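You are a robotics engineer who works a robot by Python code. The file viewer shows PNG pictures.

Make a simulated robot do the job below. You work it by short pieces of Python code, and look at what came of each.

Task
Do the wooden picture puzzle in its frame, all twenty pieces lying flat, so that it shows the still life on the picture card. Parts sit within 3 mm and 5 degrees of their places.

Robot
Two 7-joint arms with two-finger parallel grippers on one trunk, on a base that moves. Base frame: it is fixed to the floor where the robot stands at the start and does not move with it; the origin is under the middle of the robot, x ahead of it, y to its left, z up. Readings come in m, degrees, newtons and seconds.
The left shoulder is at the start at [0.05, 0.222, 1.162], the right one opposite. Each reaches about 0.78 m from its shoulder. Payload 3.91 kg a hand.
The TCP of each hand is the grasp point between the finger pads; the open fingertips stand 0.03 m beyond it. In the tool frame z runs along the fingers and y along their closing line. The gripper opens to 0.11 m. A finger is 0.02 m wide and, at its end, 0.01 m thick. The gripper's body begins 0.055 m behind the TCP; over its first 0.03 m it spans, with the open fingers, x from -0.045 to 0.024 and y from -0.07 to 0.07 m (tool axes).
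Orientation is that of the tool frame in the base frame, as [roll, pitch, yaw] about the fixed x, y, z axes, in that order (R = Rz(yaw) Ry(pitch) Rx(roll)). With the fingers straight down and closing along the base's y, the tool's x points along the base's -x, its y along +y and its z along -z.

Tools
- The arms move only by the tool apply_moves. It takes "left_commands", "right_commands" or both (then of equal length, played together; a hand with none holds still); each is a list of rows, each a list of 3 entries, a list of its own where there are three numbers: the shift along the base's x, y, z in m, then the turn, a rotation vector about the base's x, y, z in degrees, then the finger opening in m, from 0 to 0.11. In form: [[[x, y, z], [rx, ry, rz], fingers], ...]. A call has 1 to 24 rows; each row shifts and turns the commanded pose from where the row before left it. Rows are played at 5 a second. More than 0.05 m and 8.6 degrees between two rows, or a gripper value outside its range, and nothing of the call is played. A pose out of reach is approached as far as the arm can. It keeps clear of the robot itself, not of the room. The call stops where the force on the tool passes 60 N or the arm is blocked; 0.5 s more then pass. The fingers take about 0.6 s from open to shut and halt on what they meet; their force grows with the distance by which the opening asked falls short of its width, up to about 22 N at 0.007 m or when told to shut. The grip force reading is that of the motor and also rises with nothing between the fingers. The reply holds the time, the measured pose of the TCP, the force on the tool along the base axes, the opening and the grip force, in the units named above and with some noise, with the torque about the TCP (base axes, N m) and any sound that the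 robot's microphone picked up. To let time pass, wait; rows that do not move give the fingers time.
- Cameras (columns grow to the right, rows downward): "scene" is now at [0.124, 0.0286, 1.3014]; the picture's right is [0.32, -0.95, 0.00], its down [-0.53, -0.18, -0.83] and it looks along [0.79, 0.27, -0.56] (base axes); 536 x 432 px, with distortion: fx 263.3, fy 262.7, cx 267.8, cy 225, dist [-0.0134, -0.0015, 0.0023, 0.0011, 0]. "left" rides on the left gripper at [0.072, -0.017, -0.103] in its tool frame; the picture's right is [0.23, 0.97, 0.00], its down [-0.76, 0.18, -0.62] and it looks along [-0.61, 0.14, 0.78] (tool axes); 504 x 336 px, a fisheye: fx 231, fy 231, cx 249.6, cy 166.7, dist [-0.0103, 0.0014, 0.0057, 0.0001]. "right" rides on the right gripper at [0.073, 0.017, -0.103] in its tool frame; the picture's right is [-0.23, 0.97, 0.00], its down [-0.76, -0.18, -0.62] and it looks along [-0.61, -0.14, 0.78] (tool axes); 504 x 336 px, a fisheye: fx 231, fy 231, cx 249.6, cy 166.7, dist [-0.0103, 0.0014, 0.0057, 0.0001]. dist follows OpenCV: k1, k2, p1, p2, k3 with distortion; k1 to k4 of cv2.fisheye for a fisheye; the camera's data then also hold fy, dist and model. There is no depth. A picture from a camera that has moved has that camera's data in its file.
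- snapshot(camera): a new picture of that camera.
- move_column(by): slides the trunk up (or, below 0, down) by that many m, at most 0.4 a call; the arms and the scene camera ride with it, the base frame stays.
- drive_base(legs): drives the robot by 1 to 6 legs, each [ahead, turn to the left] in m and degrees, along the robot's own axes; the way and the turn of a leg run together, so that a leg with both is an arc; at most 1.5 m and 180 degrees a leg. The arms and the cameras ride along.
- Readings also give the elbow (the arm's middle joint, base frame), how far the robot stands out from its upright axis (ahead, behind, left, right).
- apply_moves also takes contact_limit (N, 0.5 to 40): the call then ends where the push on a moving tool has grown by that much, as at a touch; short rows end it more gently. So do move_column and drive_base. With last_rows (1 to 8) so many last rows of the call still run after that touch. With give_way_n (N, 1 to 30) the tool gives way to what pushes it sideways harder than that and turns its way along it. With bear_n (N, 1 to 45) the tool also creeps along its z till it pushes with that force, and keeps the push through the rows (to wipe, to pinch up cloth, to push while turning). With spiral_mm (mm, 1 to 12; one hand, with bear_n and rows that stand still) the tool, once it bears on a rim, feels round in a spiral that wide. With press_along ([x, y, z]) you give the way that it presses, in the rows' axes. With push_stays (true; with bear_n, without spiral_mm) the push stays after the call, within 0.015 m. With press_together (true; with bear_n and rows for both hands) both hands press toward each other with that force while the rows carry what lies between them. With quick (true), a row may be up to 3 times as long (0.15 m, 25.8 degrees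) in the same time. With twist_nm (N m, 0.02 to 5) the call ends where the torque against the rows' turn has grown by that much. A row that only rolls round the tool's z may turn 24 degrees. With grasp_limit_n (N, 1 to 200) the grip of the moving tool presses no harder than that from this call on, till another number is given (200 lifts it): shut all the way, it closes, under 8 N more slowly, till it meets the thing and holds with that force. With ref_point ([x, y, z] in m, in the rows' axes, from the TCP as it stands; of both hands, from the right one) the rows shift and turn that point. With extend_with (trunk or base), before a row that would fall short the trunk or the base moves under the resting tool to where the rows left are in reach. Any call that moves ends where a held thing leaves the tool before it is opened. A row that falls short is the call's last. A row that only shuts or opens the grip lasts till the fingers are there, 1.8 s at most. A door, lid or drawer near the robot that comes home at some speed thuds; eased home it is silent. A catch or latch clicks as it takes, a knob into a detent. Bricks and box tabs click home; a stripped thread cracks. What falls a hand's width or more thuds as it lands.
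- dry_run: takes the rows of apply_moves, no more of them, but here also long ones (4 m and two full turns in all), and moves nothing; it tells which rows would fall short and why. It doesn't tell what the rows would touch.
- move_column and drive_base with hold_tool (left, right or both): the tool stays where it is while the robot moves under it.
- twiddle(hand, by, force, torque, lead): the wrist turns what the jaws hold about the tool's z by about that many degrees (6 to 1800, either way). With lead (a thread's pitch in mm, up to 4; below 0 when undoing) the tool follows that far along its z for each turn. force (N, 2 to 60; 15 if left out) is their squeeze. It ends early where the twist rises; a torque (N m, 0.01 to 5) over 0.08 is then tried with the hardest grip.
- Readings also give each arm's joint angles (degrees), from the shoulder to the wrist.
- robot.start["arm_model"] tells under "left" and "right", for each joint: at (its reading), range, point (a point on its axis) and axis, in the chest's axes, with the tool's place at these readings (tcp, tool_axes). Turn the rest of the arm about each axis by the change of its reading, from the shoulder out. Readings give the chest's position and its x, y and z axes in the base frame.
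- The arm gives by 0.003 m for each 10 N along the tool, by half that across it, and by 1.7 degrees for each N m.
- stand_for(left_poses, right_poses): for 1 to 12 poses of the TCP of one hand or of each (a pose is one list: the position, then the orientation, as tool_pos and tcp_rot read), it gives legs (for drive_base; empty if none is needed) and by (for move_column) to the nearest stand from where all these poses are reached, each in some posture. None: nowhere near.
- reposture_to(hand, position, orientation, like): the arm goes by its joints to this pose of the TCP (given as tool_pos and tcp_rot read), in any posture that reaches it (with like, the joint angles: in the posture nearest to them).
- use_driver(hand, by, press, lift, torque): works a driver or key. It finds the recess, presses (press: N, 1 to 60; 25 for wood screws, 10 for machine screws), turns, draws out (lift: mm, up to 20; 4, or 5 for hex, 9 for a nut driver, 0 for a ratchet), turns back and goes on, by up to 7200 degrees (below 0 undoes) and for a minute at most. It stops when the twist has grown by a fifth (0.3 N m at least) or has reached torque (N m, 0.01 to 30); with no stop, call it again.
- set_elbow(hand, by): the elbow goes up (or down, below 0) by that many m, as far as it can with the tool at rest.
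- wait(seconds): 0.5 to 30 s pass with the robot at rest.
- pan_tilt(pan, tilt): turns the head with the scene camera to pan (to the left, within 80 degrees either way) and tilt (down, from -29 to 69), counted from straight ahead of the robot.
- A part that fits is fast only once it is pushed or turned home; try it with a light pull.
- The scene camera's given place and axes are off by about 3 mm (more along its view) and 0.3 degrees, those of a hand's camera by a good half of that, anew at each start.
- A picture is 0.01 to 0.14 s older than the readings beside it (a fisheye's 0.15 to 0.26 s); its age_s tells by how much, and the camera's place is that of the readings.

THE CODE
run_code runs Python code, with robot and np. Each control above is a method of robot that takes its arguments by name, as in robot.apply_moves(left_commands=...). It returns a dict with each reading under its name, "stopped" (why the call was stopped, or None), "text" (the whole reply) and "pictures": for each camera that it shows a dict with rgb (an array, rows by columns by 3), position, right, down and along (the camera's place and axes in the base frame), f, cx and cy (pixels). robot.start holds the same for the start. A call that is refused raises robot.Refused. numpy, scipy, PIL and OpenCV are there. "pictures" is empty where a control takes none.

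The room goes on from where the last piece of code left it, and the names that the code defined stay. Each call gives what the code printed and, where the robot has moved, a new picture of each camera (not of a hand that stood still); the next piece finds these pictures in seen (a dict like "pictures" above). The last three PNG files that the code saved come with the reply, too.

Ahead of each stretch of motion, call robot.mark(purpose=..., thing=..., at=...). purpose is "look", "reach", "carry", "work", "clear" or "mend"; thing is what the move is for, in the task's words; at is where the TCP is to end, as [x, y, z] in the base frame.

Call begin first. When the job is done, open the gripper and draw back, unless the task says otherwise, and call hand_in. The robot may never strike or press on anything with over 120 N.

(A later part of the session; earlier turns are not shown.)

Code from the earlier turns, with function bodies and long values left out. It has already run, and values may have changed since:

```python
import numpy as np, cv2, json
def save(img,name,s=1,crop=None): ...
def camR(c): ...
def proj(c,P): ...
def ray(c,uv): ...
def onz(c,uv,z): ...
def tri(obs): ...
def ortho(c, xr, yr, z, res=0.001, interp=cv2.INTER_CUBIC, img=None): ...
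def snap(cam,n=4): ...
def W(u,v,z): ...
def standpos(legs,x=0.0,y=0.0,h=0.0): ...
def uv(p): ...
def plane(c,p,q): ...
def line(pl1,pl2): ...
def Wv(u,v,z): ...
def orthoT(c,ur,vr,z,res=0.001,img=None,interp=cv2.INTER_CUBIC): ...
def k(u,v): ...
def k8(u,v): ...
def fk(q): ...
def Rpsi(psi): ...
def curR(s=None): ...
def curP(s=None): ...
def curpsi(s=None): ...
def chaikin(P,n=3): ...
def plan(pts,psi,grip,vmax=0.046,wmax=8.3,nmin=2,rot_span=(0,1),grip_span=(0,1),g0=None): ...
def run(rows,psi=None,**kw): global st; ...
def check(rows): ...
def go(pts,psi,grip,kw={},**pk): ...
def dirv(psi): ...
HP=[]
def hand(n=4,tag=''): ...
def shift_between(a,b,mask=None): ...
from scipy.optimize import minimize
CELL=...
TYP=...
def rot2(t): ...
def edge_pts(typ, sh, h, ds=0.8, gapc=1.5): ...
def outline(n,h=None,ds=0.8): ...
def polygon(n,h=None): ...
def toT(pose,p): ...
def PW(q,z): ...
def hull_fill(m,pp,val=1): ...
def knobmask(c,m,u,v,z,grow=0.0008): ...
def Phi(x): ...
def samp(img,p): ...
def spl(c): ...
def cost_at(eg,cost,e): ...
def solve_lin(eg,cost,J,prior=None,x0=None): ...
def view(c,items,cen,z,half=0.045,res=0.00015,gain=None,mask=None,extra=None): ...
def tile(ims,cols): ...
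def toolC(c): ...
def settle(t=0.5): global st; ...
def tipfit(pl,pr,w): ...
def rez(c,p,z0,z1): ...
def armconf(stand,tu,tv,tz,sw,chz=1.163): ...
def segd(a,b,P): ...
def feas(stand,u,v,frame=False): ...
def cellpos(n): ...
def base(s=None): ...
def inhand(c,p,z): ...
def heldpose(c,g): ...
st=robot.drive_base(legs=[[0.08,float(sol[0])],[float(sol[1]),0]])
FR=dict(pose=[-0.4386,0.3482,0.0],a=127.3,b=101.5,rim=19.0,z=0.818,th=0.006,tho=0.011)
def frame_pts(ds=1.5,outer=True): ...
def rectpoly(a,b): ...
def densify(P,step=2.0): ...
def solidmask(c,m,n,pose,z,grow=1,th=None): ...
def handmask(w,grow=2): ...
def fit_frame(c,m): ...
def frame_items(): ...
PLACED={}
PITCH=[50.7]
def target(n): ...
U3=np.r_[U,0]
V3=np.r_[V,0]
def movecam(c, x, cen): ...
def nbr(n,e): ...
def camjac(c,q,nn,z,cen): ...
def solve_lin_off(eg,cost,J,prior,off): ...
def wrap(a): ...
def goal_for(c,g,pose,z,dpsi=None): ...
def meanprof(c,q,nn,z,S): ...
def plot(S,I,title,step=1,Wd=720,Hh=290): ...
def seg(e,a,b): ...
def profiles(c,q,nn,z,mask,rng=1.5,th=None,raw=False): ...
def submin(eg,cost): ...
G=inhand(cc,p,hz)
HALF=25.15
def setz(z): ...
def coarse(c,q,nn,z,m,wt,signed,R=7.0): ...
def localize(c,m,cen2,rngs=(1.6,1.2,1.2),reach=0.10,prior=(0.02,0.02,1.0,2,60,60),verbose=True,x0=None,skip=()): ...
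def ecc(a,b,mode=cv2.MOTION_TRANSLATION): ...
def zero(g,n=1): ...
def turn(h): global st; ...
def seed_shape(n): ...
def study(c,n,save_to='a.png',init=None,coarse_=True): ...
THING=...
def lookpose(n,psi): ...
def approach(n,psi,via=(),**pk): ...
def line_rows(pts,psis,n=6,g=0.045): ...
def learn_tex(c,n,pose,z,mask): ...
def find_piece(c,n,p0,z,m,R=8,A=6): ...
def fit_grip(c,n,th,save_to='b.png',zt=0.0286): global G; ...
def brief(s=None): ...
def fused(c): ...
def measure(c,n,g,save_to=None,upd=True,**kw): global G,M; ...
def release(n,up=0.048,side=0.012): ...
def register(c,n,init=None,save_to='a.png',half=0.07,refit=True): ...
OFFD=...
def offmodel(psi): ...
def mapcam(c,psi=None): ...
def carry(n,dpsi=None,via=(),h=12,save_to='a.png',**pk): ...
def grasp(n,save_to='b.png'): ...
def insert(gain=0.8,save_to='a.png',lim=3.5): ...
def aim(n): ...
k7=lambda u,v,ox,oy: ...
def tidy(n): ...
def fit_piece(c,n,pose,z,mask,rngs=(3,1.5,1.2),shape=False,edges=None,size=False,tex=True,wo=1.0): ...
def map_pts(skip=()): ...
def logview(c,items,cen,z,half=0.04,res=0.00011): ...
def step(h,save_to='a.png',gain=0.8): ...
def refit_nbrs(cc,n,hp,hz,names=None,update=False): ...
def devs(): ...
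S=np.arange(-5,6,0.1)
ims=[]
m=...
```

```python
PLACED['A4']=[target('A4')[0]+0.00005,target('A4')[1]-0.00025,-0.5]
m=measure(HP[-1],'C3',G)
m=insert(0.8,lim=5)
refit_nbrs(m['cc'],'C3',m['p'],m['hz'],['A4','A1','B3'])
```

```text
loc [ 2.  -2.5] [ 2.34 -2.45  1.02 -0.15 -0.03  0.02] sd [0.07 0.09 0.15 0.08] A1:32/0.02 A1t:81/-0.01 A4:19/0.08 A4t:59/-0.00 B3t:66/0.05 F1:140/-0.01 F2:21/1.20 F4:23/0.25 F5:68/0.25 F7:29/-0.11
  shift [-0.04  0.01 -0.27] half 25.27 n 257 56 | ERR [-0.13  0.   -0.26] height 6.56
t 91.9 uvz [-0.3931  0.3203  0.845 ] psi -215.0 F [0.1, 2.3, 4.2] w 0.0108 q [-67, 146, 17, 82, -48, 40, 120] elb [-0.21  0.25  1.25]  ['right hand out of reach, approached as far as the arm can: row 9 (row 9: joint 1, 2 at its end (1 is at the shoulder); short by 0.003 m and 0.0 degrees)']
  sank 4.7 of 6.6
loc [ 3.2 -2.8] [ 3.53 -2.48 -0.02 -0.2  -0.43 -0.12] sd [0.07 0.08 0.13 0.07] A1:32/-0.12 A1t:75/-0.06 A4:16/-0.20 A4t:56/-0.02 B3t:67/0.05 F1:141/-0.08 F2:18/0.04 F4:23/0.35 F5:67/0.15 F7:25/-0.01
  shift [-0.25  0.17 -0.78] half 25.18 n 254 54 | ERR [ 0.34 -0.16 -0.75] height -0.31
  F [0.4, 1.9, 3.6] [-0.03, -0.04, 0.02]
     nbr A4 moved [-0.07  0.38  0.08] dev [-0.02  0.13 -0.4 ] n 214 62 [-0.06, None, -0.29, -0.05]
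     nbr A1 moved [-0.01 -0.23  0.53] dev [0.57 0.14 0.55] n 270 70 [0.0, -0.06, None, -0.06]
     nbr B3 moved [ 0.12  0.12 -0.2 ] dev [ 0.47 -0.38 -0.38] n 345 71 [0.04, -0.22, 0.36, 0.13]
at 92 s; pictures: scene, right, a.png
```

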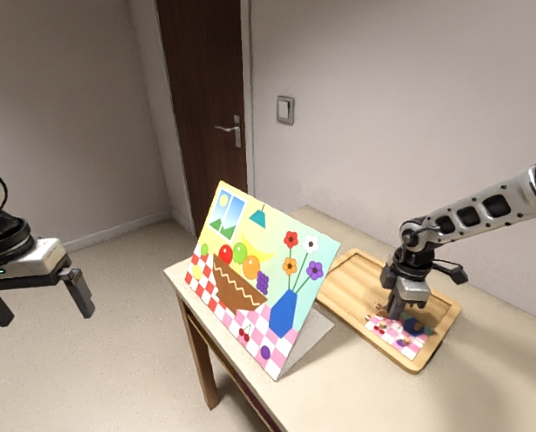

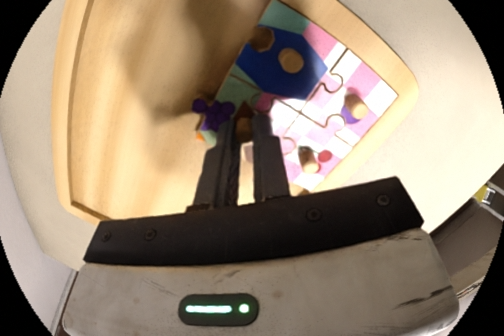

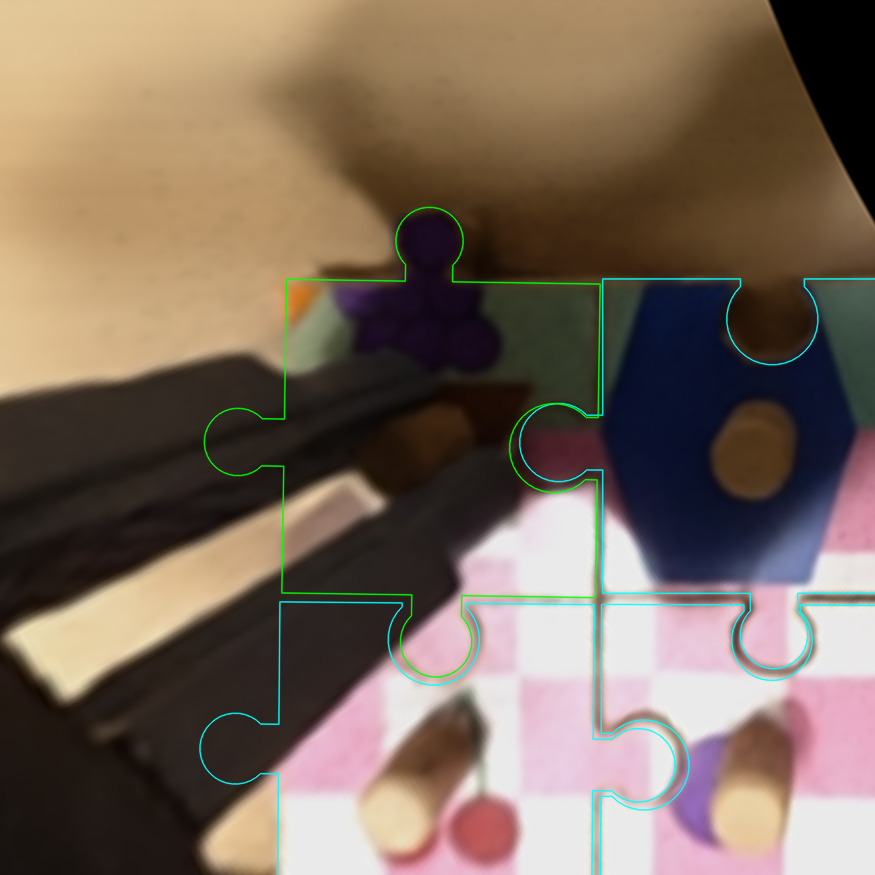

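```python
def aim(n):
    t=np.array(target(n)); R0_=rot2(t[2]); nb=[]
    for e in range(4):
        b=nbr(n,e)
        if b in PLACED:
            tb=np.array(target(b)); pb=PLACED[b]; nb.append((e,1e3*(np.array(pb[:2])-tb[:2]),np.radians(wrap(pb[2]-tb[2]))))
        elif b is None: nb.append((e,None,0))
    perp=lambda p:np.array([-p[1],p[0]])
    def clear(x):
        out=[]
        for e,db,ab in nb:
            ex=rot2(90*e)@[1,0]; ey=perp(ex)
            def rel(p):
                d=x[:2]+x[2]/30*perp(p)
                return d if db is None else d-(db+ab*perp(p-PITCH[0]*ex))
            for s in (-25,25): out.append((0.7 if db is None else 1.0)-rel(25.6*ex+s*ey)@ex)
            if db is not None:
                d=rel((25.6+TYP[n][e]*6.6)*ex)
                for a in np.arange(0,360,45): out.append(0.95-d@(rot2(a)@[1,0]))
        return np.array(out)
    if not nb: return list(t)
    f=lambda x:np.log(np.exp(-clear(x)/0.2).sum())*0.2+0.25*(x@x)
    x=minimize(f,np.zeros(3),method='BFGS').x; global AIMC; AIMC=clear(x).min()
    return [t[0]+x[0]*1e-3,t[1]+x[1]*1e-3,t[2]+np.degrees(x[2]/30)]
def joint_refit(c,names,cen,save_to=None,half=0.08,m=None,verbose=True):
    """camera from the frame's edges and all pieces, then each piece alone, repeated"""
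    c=fused(c); m=handmask(c['w'],1) if m is None else m; x=None
    for it in range(2):
        cc,x=localize(c,m,cen,x0=x,reach=0.15,verbose=(it==1 and verbose)); mm=m.copy()
        for a,b in PLACED.items(): knobmask(cc,mm,b[0],b[1],FR['z'],0.0015)
        for b in names:
            pb,ib=fit_piece(cc,b,PLACED[b],FR['z'],mm,rngs=(1.5,1.2))
            if ib['n']>170 and all(v is not None for v in ib['per']) or ib['n']>260: PLACED[b]=pb
    if verbose: print('  dev',{b:v for b,v in devs().items() if b in names})
    if save_to: save(view(cc,frame_items()[:1]+[(a,b,FR['z'],(0,255,255)) for a,b in PLACED.items()],cen,FR['z'],half=half,res=half/450),save_to)
    return cc
def register(c,n,save_to='a.png'):
    PLACED[n]=list(M['p']); r_,c_=CELL[n]
    return joint_refit(c,[b for b in PLACED if max(abs(CELL[b][0]-r_),abs(CELL[b][1]-c_))<=1],target(n),save_to)
run([[[0,0,0.001],[0,0,0.8],0.0]]+zero(0.0))
c=release('C3'); cc=register(c,'C3')
```

```text
t 92.9 uvz [-0.3926  0.3206  0.8445] psi -214.2 F [0.0, 1.2, 0.5] w 0.0108 q [-67, 146, 17, 82, -48, 40, 119] elb [-0.21  0.25  1.24]  
t 94.4 uvz [-0.3797  0.3177  0.8915] psi -214.1 F [-0.9, 0.2, -0.4] w 0.05 q [-58, 140, 20, 89, -55, 47, 123] elb [-0.17  0.25  1.27]  
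loc [ 2.3 -2.2] [ 2.18 -2.32  0.25  0.08 -0.14  0.27] sd [0.06 0.04 0.11 0.04] A1:35/0.14 A1t:82/-0.05 A4:35/-0.21 A4t:31/-0.01 B3t:70/0.05 C3:67/0.16 C3t:118/0.02 F0:7/-0.30 F1:146/-0.04 F2:57/0.18 F3:31/0.20 F4:28/0.38 F5:71/0.23 F6:22/0.36 F7:25/-0.11
  dev {'B3': [0.5, -0.75, 0.02], 'A4': [0.05, -0.25, -0.47], 'A1': [0.42, -0.11, 0.41], 'C3': [0.62, -0.11, 0.2]}
at 95 s; pictures: scene, right, a.png
```

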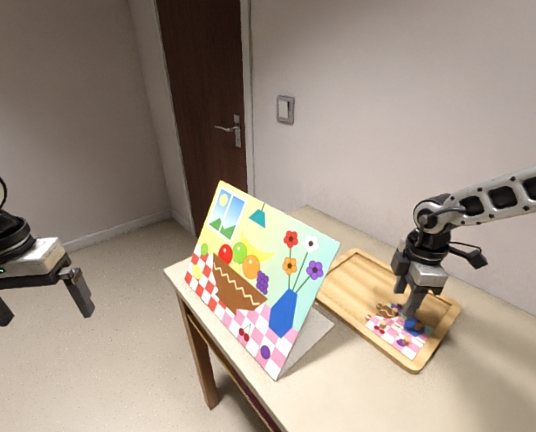

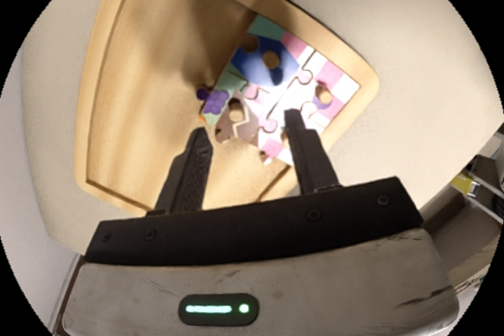

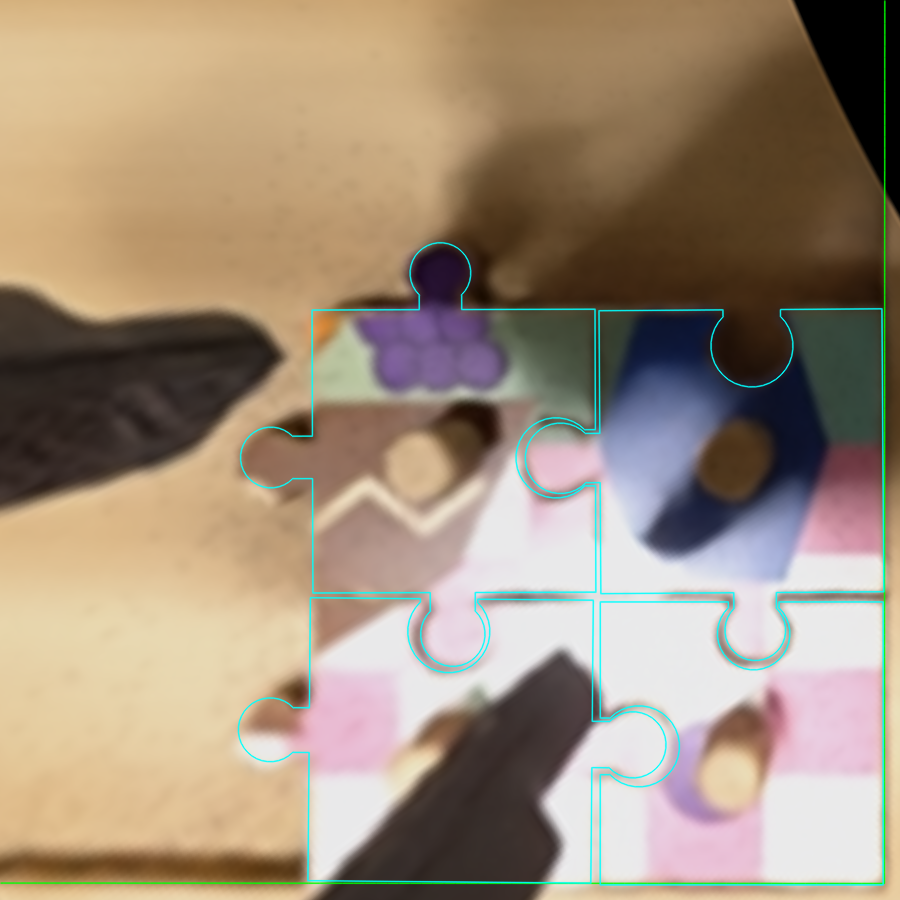

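```python
c=approach('B2',-55,via=[(-0.1,0.34,0.91)])
p,z=study(c,'B2','b.png')
```

```text
t 99.6 uvz [0.1789 0.2336 0.8819] psi -55.0 F [-0.1, 0.3, -0.5] w 0.0449 q [53, 143, -115, 107, -65, 39, -111] elb [0.17 0.05 1.29]  
  study B2 [ 0.1592  0.2221 -2.6318] z 0.8159 n 291 mad 0.18 [-0.0, -0.01, 0.02, -0.06] tex 53 {1: [1.6, 7.1, 6.6], 2: [-0.9, 5.9, 7.4], 3: [1.4, 5.8, 7.1]}
     mate 3 A1 [2.  7.3 6.4]
at 100 s; pictures: scene, right, b.png
```

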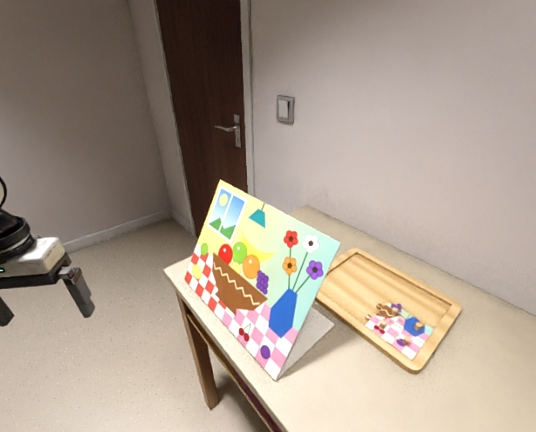

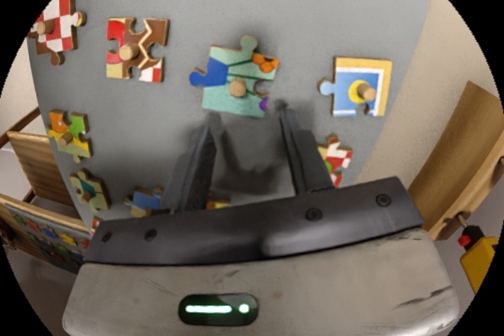

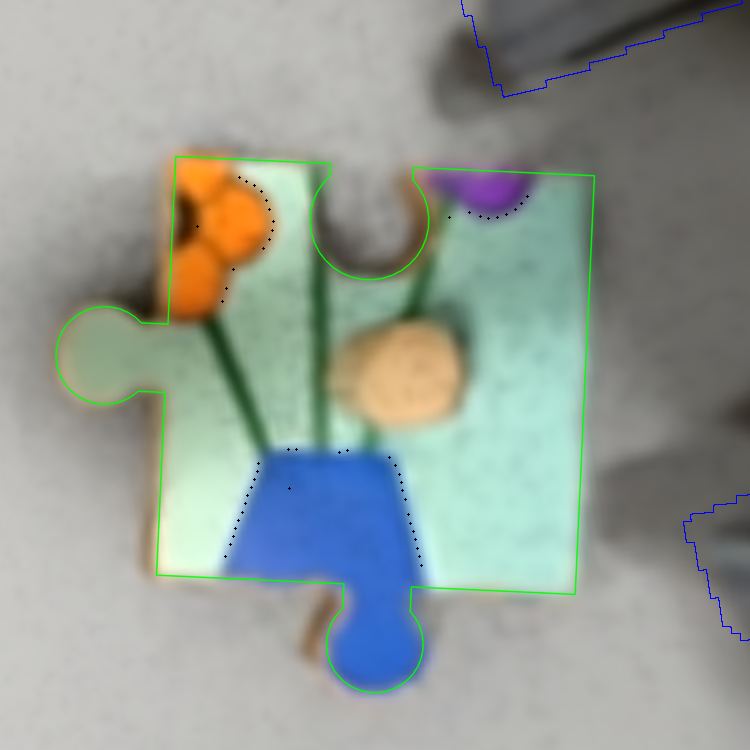

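```python
def small(m,tol=0.65): return np.linalg.norm(m['err'][:2])<tol and abs(m['err'][2])<0.7
def close_in(tol=0.75):
    m=step(8.0)
    if not small(m,tol): m=step(min(7.6,max(m['h'],7.2)))
    return m
grasp('B2'); m=carry('B2',via=[(0.06,0.32,0.905),(-0.12,0.37,0.905)],h=13)
if np.abs(m['err'][:2]).max()<6 and m['h']>7: m=close_in()
```

```text
t 103.0 uvz [0.1616 0.2249 0.8462] psi -55.0 F [-0.1, 0.6, 0.1] w 0.0303 q [49, 136, -120, 109, -65, 27, -106] elb [0.16 0.08 1.29] stopped in row 10 (right hand): the force on the tool changed by as much as 
  grasp touched True dz 0.7
t 104.0 uvz [0.1615 0.2248 0.8464] psi -55.0 F [0.3, -0.4, 1.1] w 0.0108 q [49, 136, -120, 109, -65, 27, -106] elb [0.16 0.08 1.29]  
  G [ 3.8  -1.91 29.2 ] theta -2.34 half 25.15 n 199 33 mad 0.22 [-0.1, -0.06, 0.23, -0.16]
t 107.7 uvz [-0.3349  0.3756  0.8598] psi -52.1 F [0.1, 0.5, -0.4] w 0.0107 q [41, 56, -37, 80, -116, 94, -47] elb [-0.07  0.25  1.04]  
loc [0.8 1.2] [ 1.15  1.12  0.1  -0.21  0.   -0.2 ] sd [0.08 0.06 0.09 0.05] A1:1/0.06 A1t:73/-0.13 A4t:75/0.20 B3t:73/-0.22 C3:35/0.08 C3t:121/0.13 F0:25/0.26 F1:89/-0.04 F4:44/-0.31 F5:49/0.30 F7:31/-0.03
  shift [ 0.04 -0.32  0.59] half 25.25 n 201 34 | ERR [ 0.24 -0.76  0.19] height 15.05
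t 109.1 uvz [-0.3343  0.3749  0.8501] psi -52.1 F [-1.1, 0.5, -0.3] w 0.0107 q [40, 55, -38, 80, -117, 92, -47] elb [-0.07  0.26  1.03]  
loc [-0.   1.8] [ 0.37  1.86  0.55 -0.22 -0.12 -0.35] sd [0.08 0.06 0.08 0.05] A1t:76/-0.11 A4t:77/0.32 B3t:72/-0.19 C3:35/-0.02 C3t:117/0.22 F0:24/0.26 F1:90/-0.13 F4:43/-0.12 F5:49/0.40 F7:29/-0.12
  shift [-0.03 -0.18  0.29] half 25.25 n 201 34 | ERR [-0.03 -0.92  0.34] height 5.63
t 110.1 uvz [-0.3351  0.3774  0.8526] psi -52.7 F [-0.3, -0.4, -0.7] w 0.0107 q [40, 55, -38, 79, -117, 92, -47] elb [-0.08  0.25  1.04]  
loc [0.5 1.2] [ 0.9   0.94 -0.2  -0.11 -0.11 -0.18] sd [0.08 0.06 0.08 0.05] A1t:75/-0.10 A4t:78/0.21 B3t:71/-0.21 C3:35/-0.01 C3t:126/0.11 F0:24/0.22 F1:89/-0.19 F4:43/-0.14 F5:49/0.38 F7:29/-0.05
  shift [-0.02 -0.03  0.18] half 25.15 n 200 34 | ERR [-0.29  0.53 -0.06] height 7.61
at 111 s; pictures: scene, right, b.png, a.png
```

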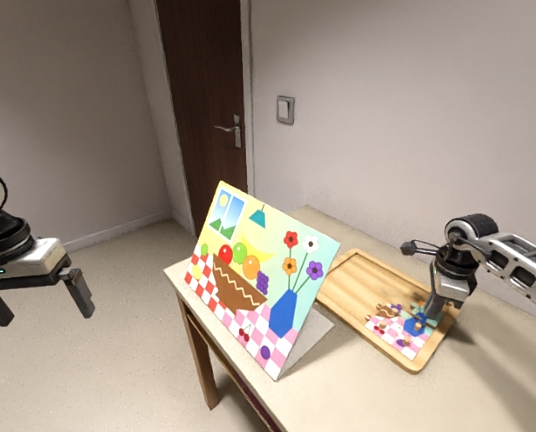

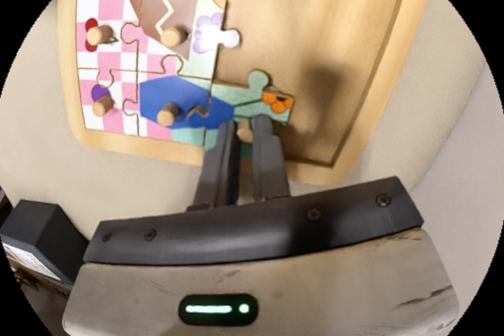

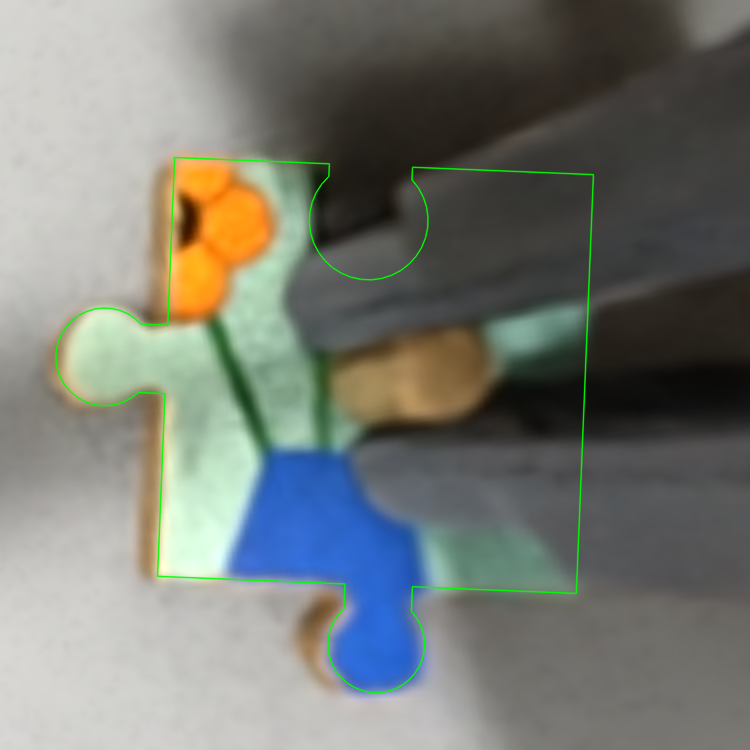

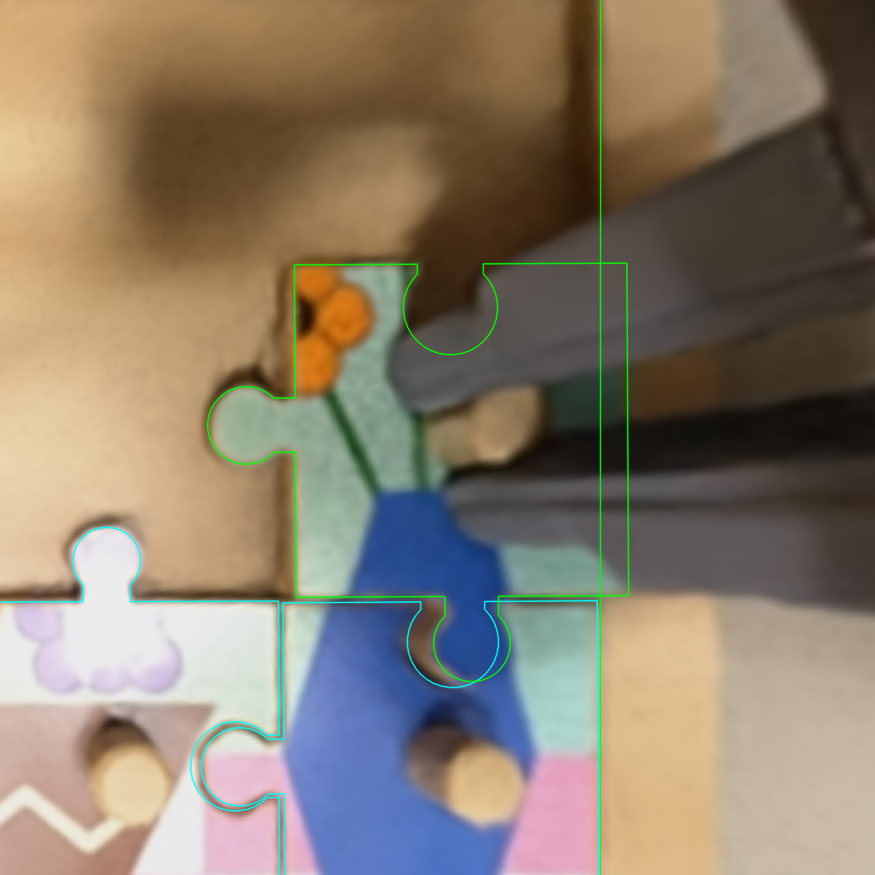

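```python
def insert(gain=0.7,save_to='a.png',lim=5):
    n=M['n']; goal,psi=goal_for(M['cc'],G,aim(n),M['hz']); d=(goal-curP())*gain; da=(psi-curpsi())*gain; h=M['h']
    k_=int(np.ceil((h+2.5)/1.5)); z0=curP()[2]; resting=M.get('blocked',False)
    rows=[[[float(d[0]),float(d[1]),0.0003 if resting else -0.0002],[0,0,float(da)],0.0]]+(zero(0.0) if 5.5<h<7.3 else [])+[[[0,0,-0.0015],[0,0,0],0.0]]*k_
    run(rows,contact_limit=lim); print('  sank %.1f of %.1f'%(1e3*(z0-curP()[2]),h))
    settle(); m=measure(hand(8,n+' in'),n,G,save_to); m['blocked']=m['h']>1.2; print('  F',st['right_ft_force'],'blocked',m['blocked']); return m
m=insert()
```

```text
t 113.1 uvz [-0.3352  0.3763  0.8439] psi -52.7 F [0.4, -0.8, 1.2] w 0.0107 q [40, 55, -38, 79, -117, 91, -47] elb [-0.07  0.25  1.04] stopped in row 8 (right hand): the force on the tool changed by as much as  
  sank 8.9 of 7.6
loc [0.5 1.8] [ 0.55  1.85  0.9  -0.09 -0.08 -0.31] sd [0.08 0.06 0.08 0.05] A1t:73/-0.09 A4t:80/0.22 B3t:71/-0.18 C3:33/-0.05 C3t:119/0.15 F0:24/0.24 F1:89/-0.07 F4:38/-0.16 F5:49/0.26 F7:27/0.01
  shift [ 0.   -0.1   0.96] half 25.21 n 201 34 | ERR [-0.46  0.06  0.93] height 0.17
  F [1.0, 0.3, -0.6] blocked False
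at 114 s; pictures: scene, right, a.png
```

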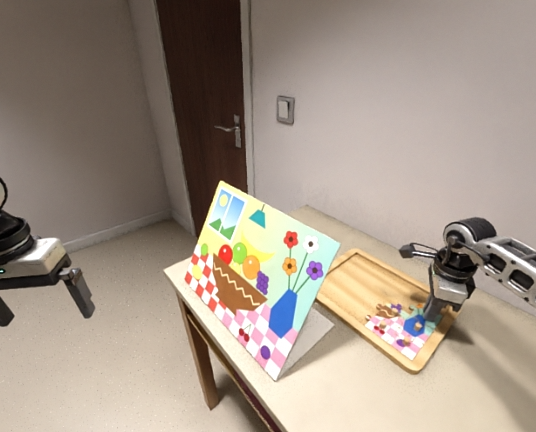

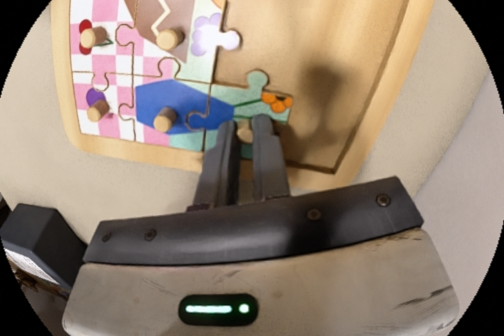

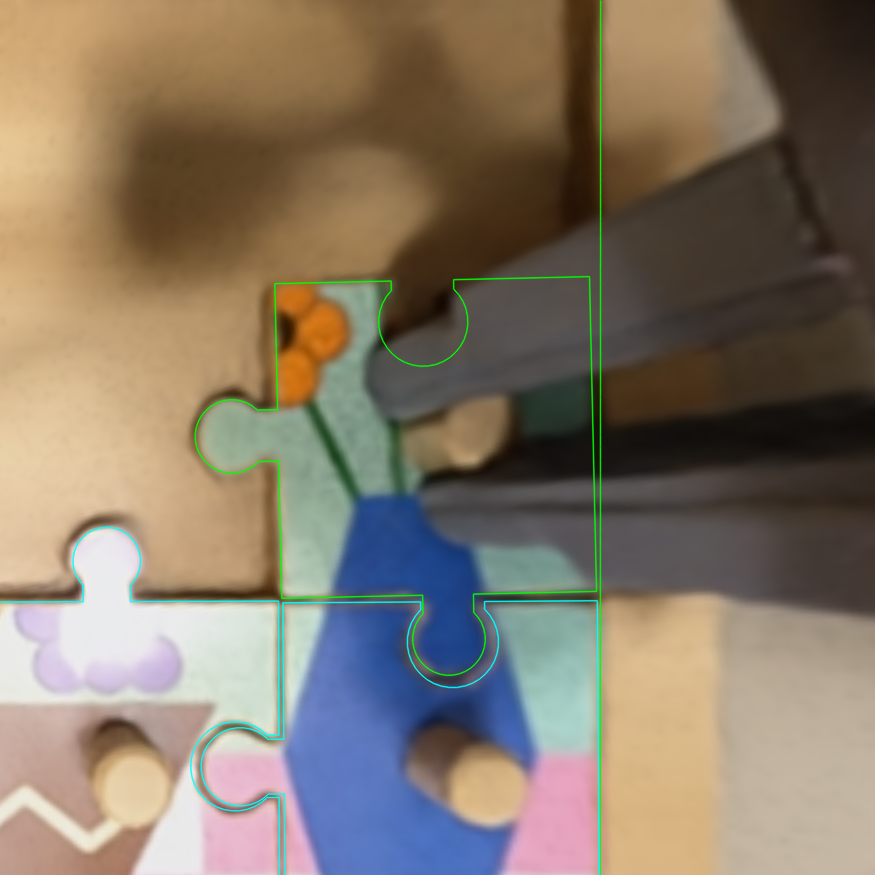

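```python
def release(n,up=0.048,side=0.012):
    pre=[]; t=np.array(aim(n)); t=(t+np.array(target(n)))/2; p=M['p']; d=t[:2]-p[:2]; da=wrap(t[2]-p[2])
    if np.linalg.norm(d)>0.00055 or abs(da)>0.7:
        mv=0.8*(d[0]*U3+d[1]*V3)+[0,0,0.0002]; pre=[[[float(x) for x in mv],[0,0,float(0.9*da)],0.0]]+zero(0.0,2); print('  trim',np.round(d*1e3,2),round(da,2))
        run(pre,contact_limit=4)
    p0=curP(); end=p0+[0,0,up]+side*U3
    robot.mark(purpose="clear",thing=THING[n],at=[float(x) for x in end])
    rows=zero(0.023)+plan([p0+[0,0,0.03],end],curpsi(),0.05,g0=0.023,vmax=0.025,grip_span=(0.35,1))
    run(rows); settle(); return hand(8,n+' placed')
def carry(n,dpsi=None,via=(),h=13,save_to='a.png',**pk):
    t=aim(n); _,psi=goal_for(HP[-1],G,t,FR['z'],dpsi); c=mapcam(HP[-1],psi); goal,psi=goal_for(c,G,t,FR['z']+h*1e-3,dpsi)
    robot.mark(purpose="carry",thing=THING[n],at=[float(x) for x in goal-[0,0,h*1e-3]])
    p0=curP(); tail=[0.006,0.004,0.002,0.001]
    rows=plan([p0+[0,0,0.06]]+[np.array(W(*v)) for v in via]+[goal+[0,0,0.062],goal+[0,0,sum(tail)]],psi,0.0,g0=0.0,rot_span=(0.04,0.93),**pk)+[[[0,0,-x],[0,0,0],0.0] for x in tail]
    tx=check(rows)
    if tx!='every row is in reach': print('DRY:',tx); raise RuntimeError('not in reach')
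    run(rows); settle(); r_=1e3*(curP()-goal); print('  reading-goal',np.round([r_@U3,r_@V3,r_[2]],1))
    c=hand(8,n+' hover'); m=measure(c,n,G,save_to); OFFD.append((psi,m['x'][:3])); return m
def step(h,save_to='a.png',gain=0.8):
    n=M['n']; goal,psi=goal_for(M['cc'],G,aim(n),FR['z']+h*1e-3); d=goal-curP(); da=psi-curpsi()
    L=np.linalg.norm(d[:2]); d[:2]*=max(gain,1-0.001/max(L,1e-6)); d[2]=min(d[2],0) if M['h']>6.8 else d[2]; k_=max(1,int(np.ceil(np.linalg.norm(d)/0.0025)))
    run([[[float(x) for x in d/k_],[0,0,float(da/k_)],0.0]]*k_,contact_limit=4)
    settle(); e0=np.r_[M['err'],M['h']]; m=measure(hand(8,n+' step'),n,G,save_to); dd=np.array([d@U3,d@V3,d[2]])*1e3
    print('  asked',np.round(dd,2),'got',np.round([m['err'][0]-e0[0],m['err'][1]-e0[1],m['h']-e0[3]],2)); return m
def close_in(tol=0.8):
    m=step(8.3)
    if not small(m,tol) and m['h']>6.8: m=step(min(7.8,m['h']))
    return m
c=release('B2'); cc=register(c,'B2')
c=approach('B1',-22,via=[(-0.12,0.35,0.915)])
p,z=study(c,'B1','b.png')
```

```text
trim [ 0.52 -0.03] -1.12
t 114.3 uvz [-0.3357  0.3777  0.8445] psi -53.8 F [-0.9, 0.3, 0.5] w 0.0107 q [40, 55, -38, 79, -117, 91, -46] elb [-0.07  0.25  1.04]  
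t 115.9 uvz [-0.3242  0.3759  0.8899] psi -53.7 F [0.5, 1.1, 0.1] w 0.0504 q [42, 59, -36, 84, -114, 97, -45] elb [-0.06  0.26  1.05]  
loc [1.1 1.7] [ 1.07  1.57  0.21  0.05 -0.15 -0.01] sd [0.06 0.05 0.1  0.04] A1t:77/-0.05 A4t:56/0.25 B2:70/-0.05 B2t:53/0.03 B3t:77/-0.22 C3:25/-0.04 C3t:81/0.06 F0:3/0.38 F1:79/0.05 F4:50/-0.58 F5:43/0.25 F7:29/-0.06
  dev {'A1': [0.14, -0.59, 0.2], 'C3': [0.39, -0.43, 0.4], 'B2': [-0.21, 0.17, 0.49]}
t 119.1 uvz [0.0498 0.2245 0.8844] psi -22.3 F [0.1, -0.4, 0.8] w 0.0447 q [28, 136, -98, 128, -78, 23, -107] elb [0.11 0.12 1.34]  
  study B1 [ 0.0414  0.1996 97.5889] z 0.8165 n 302 mad 0.13 [-0.01, 0.07, -0.0, 0.05] tex 48 {0: [1.2, 6.8, 5.6], 1: [1.6, 6.6, 5.9], 2: [-1.0, 7.1, 6.5], 3: [-2.2, 7.2, 5.6]}
     mate 0 B2 [0.9 5.9 7.4]
     mate 3 C3 [-2.3  5.4  6.5]
at 120 s; pictures: scene, right, a.png, b.png
```

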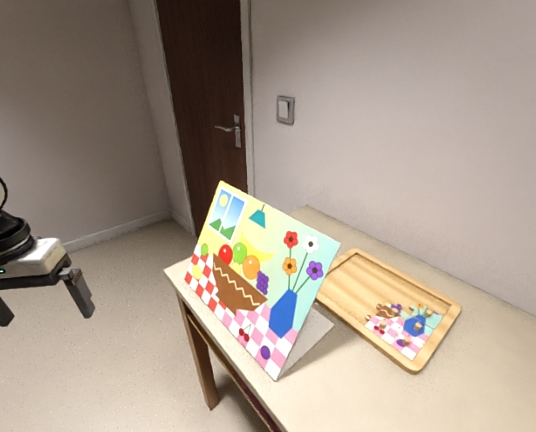

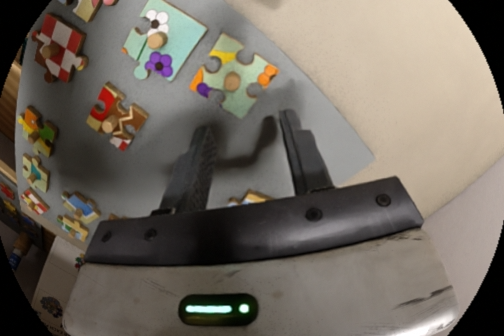

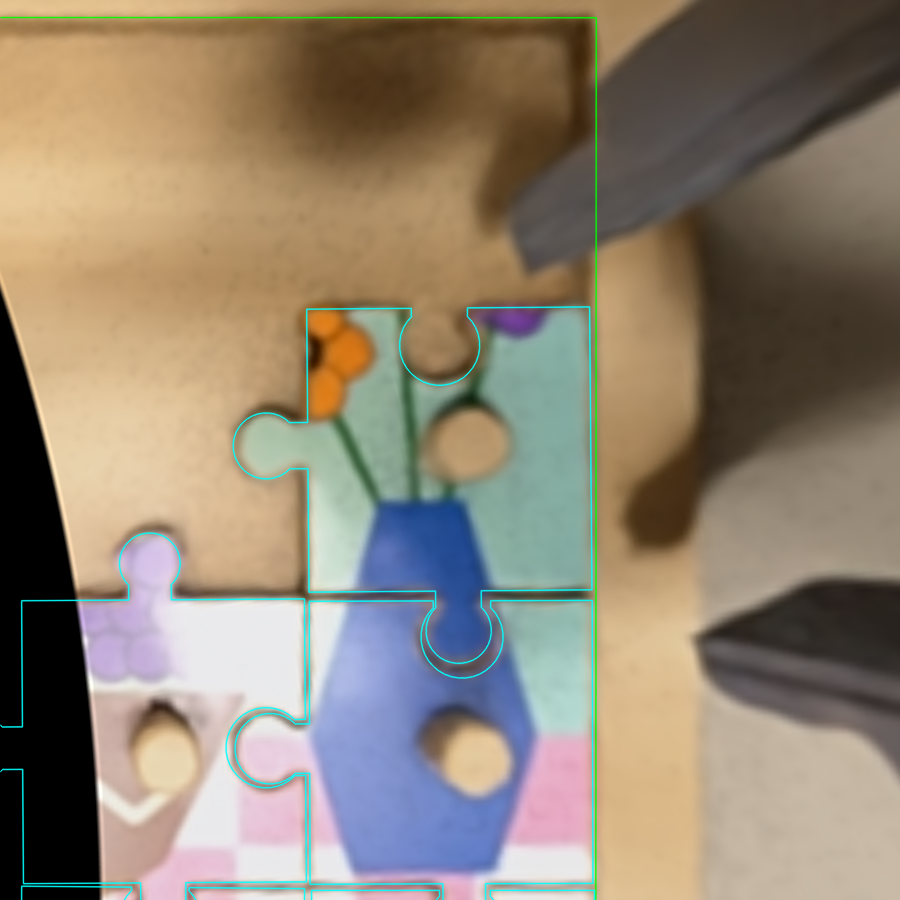

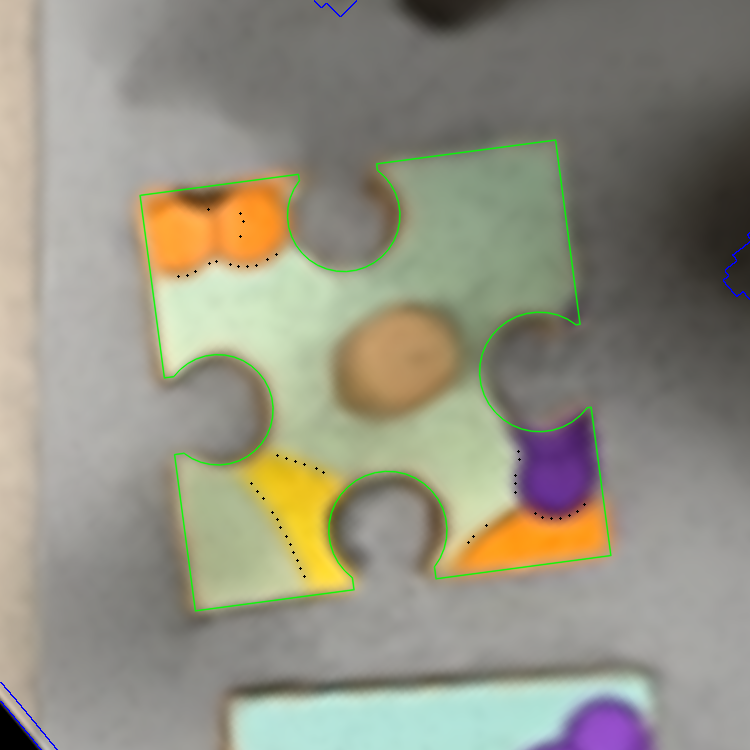

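```python
grasp('B1'); m=carry('B1',via=[(0.03,0.30,0.905),(-0.12,0.38,0.905)])
if np.abs(m['err'][:2]).max()<6 and m['h']>7: m=close_in()
refit_nbrs(m['cc'],'B1',m['p'],m['hz']); print(AIMC,np.round((np.array(aim('B1'))-target('B1'))*[1e3,1e3,1],2))
```

```text
t 122.7 uvz [0.0405 0.2004 0.8454] psi -22.4 F [-0.5, 0.2, -0.1] w 0.0299 q [26, 128, -101, 130, -103, 17, -82] elb [0.1  0.15 1.31] stopped in row 10 (right hand): the force on the tool changed by as much as 
  grasp touched True dz -0.4
t 123.7 uvz [0.0413 0.2014 0.8463] psi -22.4 F [-0.9, -0.8, 1.2] w 0.0107 q [25, 128, -101, 129, -102, 17, -82] elb [0.1  0.15 1.31]  
  G [ 2.72 -2.31 29.2 ] theta 97.04 half 25.06 n 203 39 mad 0.14 [-0.44, 0.1, -0.01, 0.07]
t 128.5 uvz [-0.3874  0.3728  0.8572] psi -118.9 F [-0.2, 0.2, -0.6] w 0.0107 q [50, 48, -44, 71, -119, 93, 20] elb [-0.13  0.25  1.04]  
  reading-goal [ 0.8 -0.1 -0.3]
loc [ 3.8 -1. ] [ 4.12 -0.63  0.32 -0.12 -0.1   0.06] sd [0.1  0.07 0.11 0.06] A1t:4/-0.27 A4:35/-0.02 A4t:29/0.49 B2:38/-0.19 B2t:28/0.16 C3:35/0.27 C3t:37/0.06 F0:29/0.39 F1:66/0.00 F2:60/-0.00 F3:98/0.27 F4:29/-0.32 F5:26/-0.11 F6:14/0.46 F7:50/0.45
  shift [0.17 0.03 0.67] half 25.18 n 202 39 | ERR [ 1.71 -2.47  0.38] height 12.67
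t 129.9 uvz [-0.3907  0.3733  0.8528] psi -119.4 F [0.1, -0.4, -0.3] w 0.0107 q [50, 47, -44, 69, -119, 93, 20] elb [-0.13  0.25  1.04]  
loc [ 4.5 -0.5] [ 4.75 -0.37  0.05 -0.11 -0.14  0.11] sd [0.11 0.06 0.12 0.06] A1t:2/-0.17 A4:35/-0.08 A4t:22/0.23 B2:35/-0.27 B2t:34/0.08 C3:31/0.51 C3t:27/0.04 F0:29/0.41 F1:68/-0.08 F2:61/0.02 F3:98/0.22 F4:25/-0.60 F5:27/-0.20 F6:15/0.52 F7:46/0.44
  shift [ 0.18 -0.06  0.4 ] half 25.19 n 202 39 | ERR [-0.77 -1.15  0.12] height 7.94
  asked [-1.37  1.96 -4.37] got [-2.48  1.32 -4.73]
t 130.8 uvz [-0.39    0.3741  0.8524] psi -119.4 F [0.2, -0.2, -1.1] w 0.0107 q [50, 47, -44, 69, -119, 93, 20] elb [-0.13  0.25  1.04]  
loc [ 4.5 -0.5] [ 4.97 -0.29  0.22 -0.13 -0.12  0.07] sd [0.1  0.06 0.11 0.06] A1t:3/-0.08 A4:35/0.07 A4t:21/0.37 B2:35/-0.21 B2t:31/0.14 C3:32/0.13 C3t:30/0.07 F0:29/0.39 F1:68/-0.07 F2:60/-0.01 F3:98/0.21 F4:25/-0.39 F5:27/-0.23 F6:14/0.25 F7:46/0.44
  shift [ 0.   -0.06  0.11] half 25.15 n 202 39 | ERR [ 0.05 -0.38  0.16] height 7.85
  asked [ 0.62  0.92 -0.14] got [ 0.82  0.78 -0.09]
     nbr B2 moved [ 0.27 -0.29 -0.14] dev [ 0.06 -0.12  0.35] n 175 27 [-0.08, 0.02, None, -0.2]
     nbr C3 moved [ 0.1  -0.14 -0.24] dev [ 0.49 -0.57  0.16] n 146 30 [0.0, None, 0.23, -0.58]
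0.7334097427134803 [-0.11 -0.26  0.43]
at 131 s; pictures: scene, right, b.png, a.png
```

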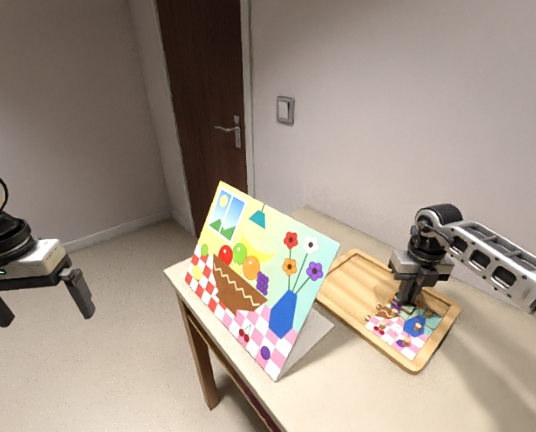

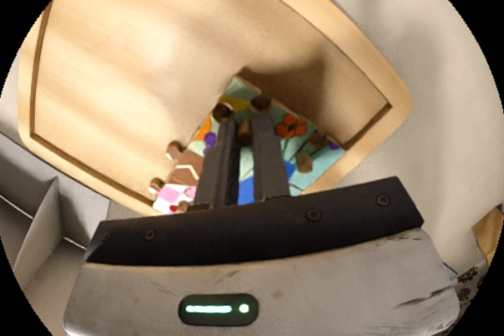

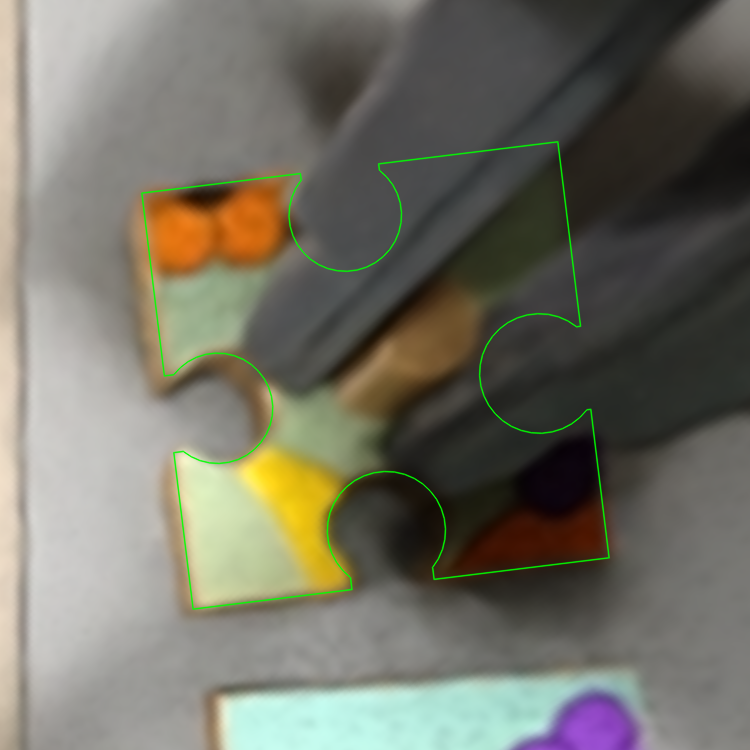

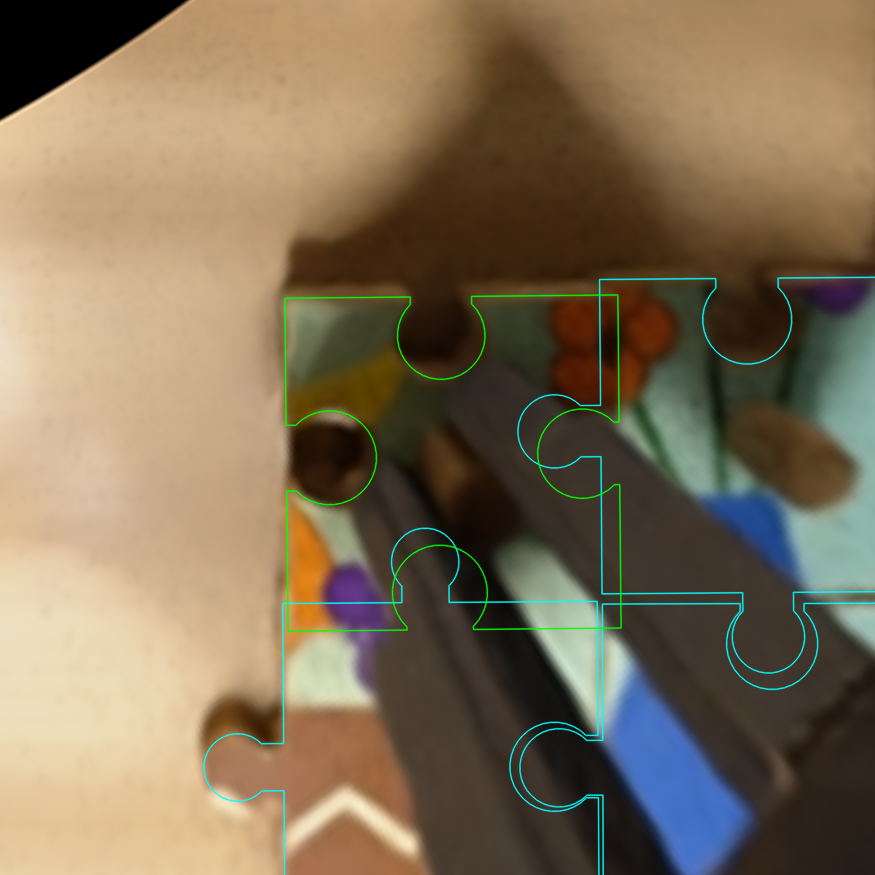

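```python
m=insert()
refit_nbrs(m['cc'],'B1',m['p'],m['hz'])
```

```text
t 133.2 uvz [-0.3886  0.3748  0.8446] psi -119.4 F [-0.4, -1.4, 3.3] w 0.0107 q [50, 46, -45, 68, -120, 92, 19] elb [-0.13  0.25  1.04]  
  sank 7.8 of 7.9
loc [ 3.5 -0.5] [ 3.72 -0.31  0.44 -0.27 -0.11  0.09] sd [0.1  0.06 0.1  0.06] A1t:3/-0.08 A4:27/-0.09 A4t:16/0.98 B2:35/0.09 B2t:31/-0.02 C3:36/0.15 C3t:37/0.09 F0:29/0.06 F1:68/-0.03 F2:52/0.08 F3:95/0.14 F4:21/-0.29 F5:27/-0.14 F6:8/0.40 F7:42/0.44
  shift [ 0.03 -0.1   0.25] half 25.15 n 202 39 | ERR [-0.15  0.17  0.2 ] height -0.33
  F [0.7, -0.4, 4.6] blocked False
     nbr B2 moved [-0.24 -0.1  -0.54] dev [-0.45  0.07 -0.05] n 149 28 [0.0, 0.02, None, None]
     nbr C3 moved [ 0.04 -0.1  -0.  ] dev [ 0.43 -0.53  0.4 ] n 160 37 [-0.08, None, 0.17, 0.75]
at 134 s; pictures: scene, right, a.png
```

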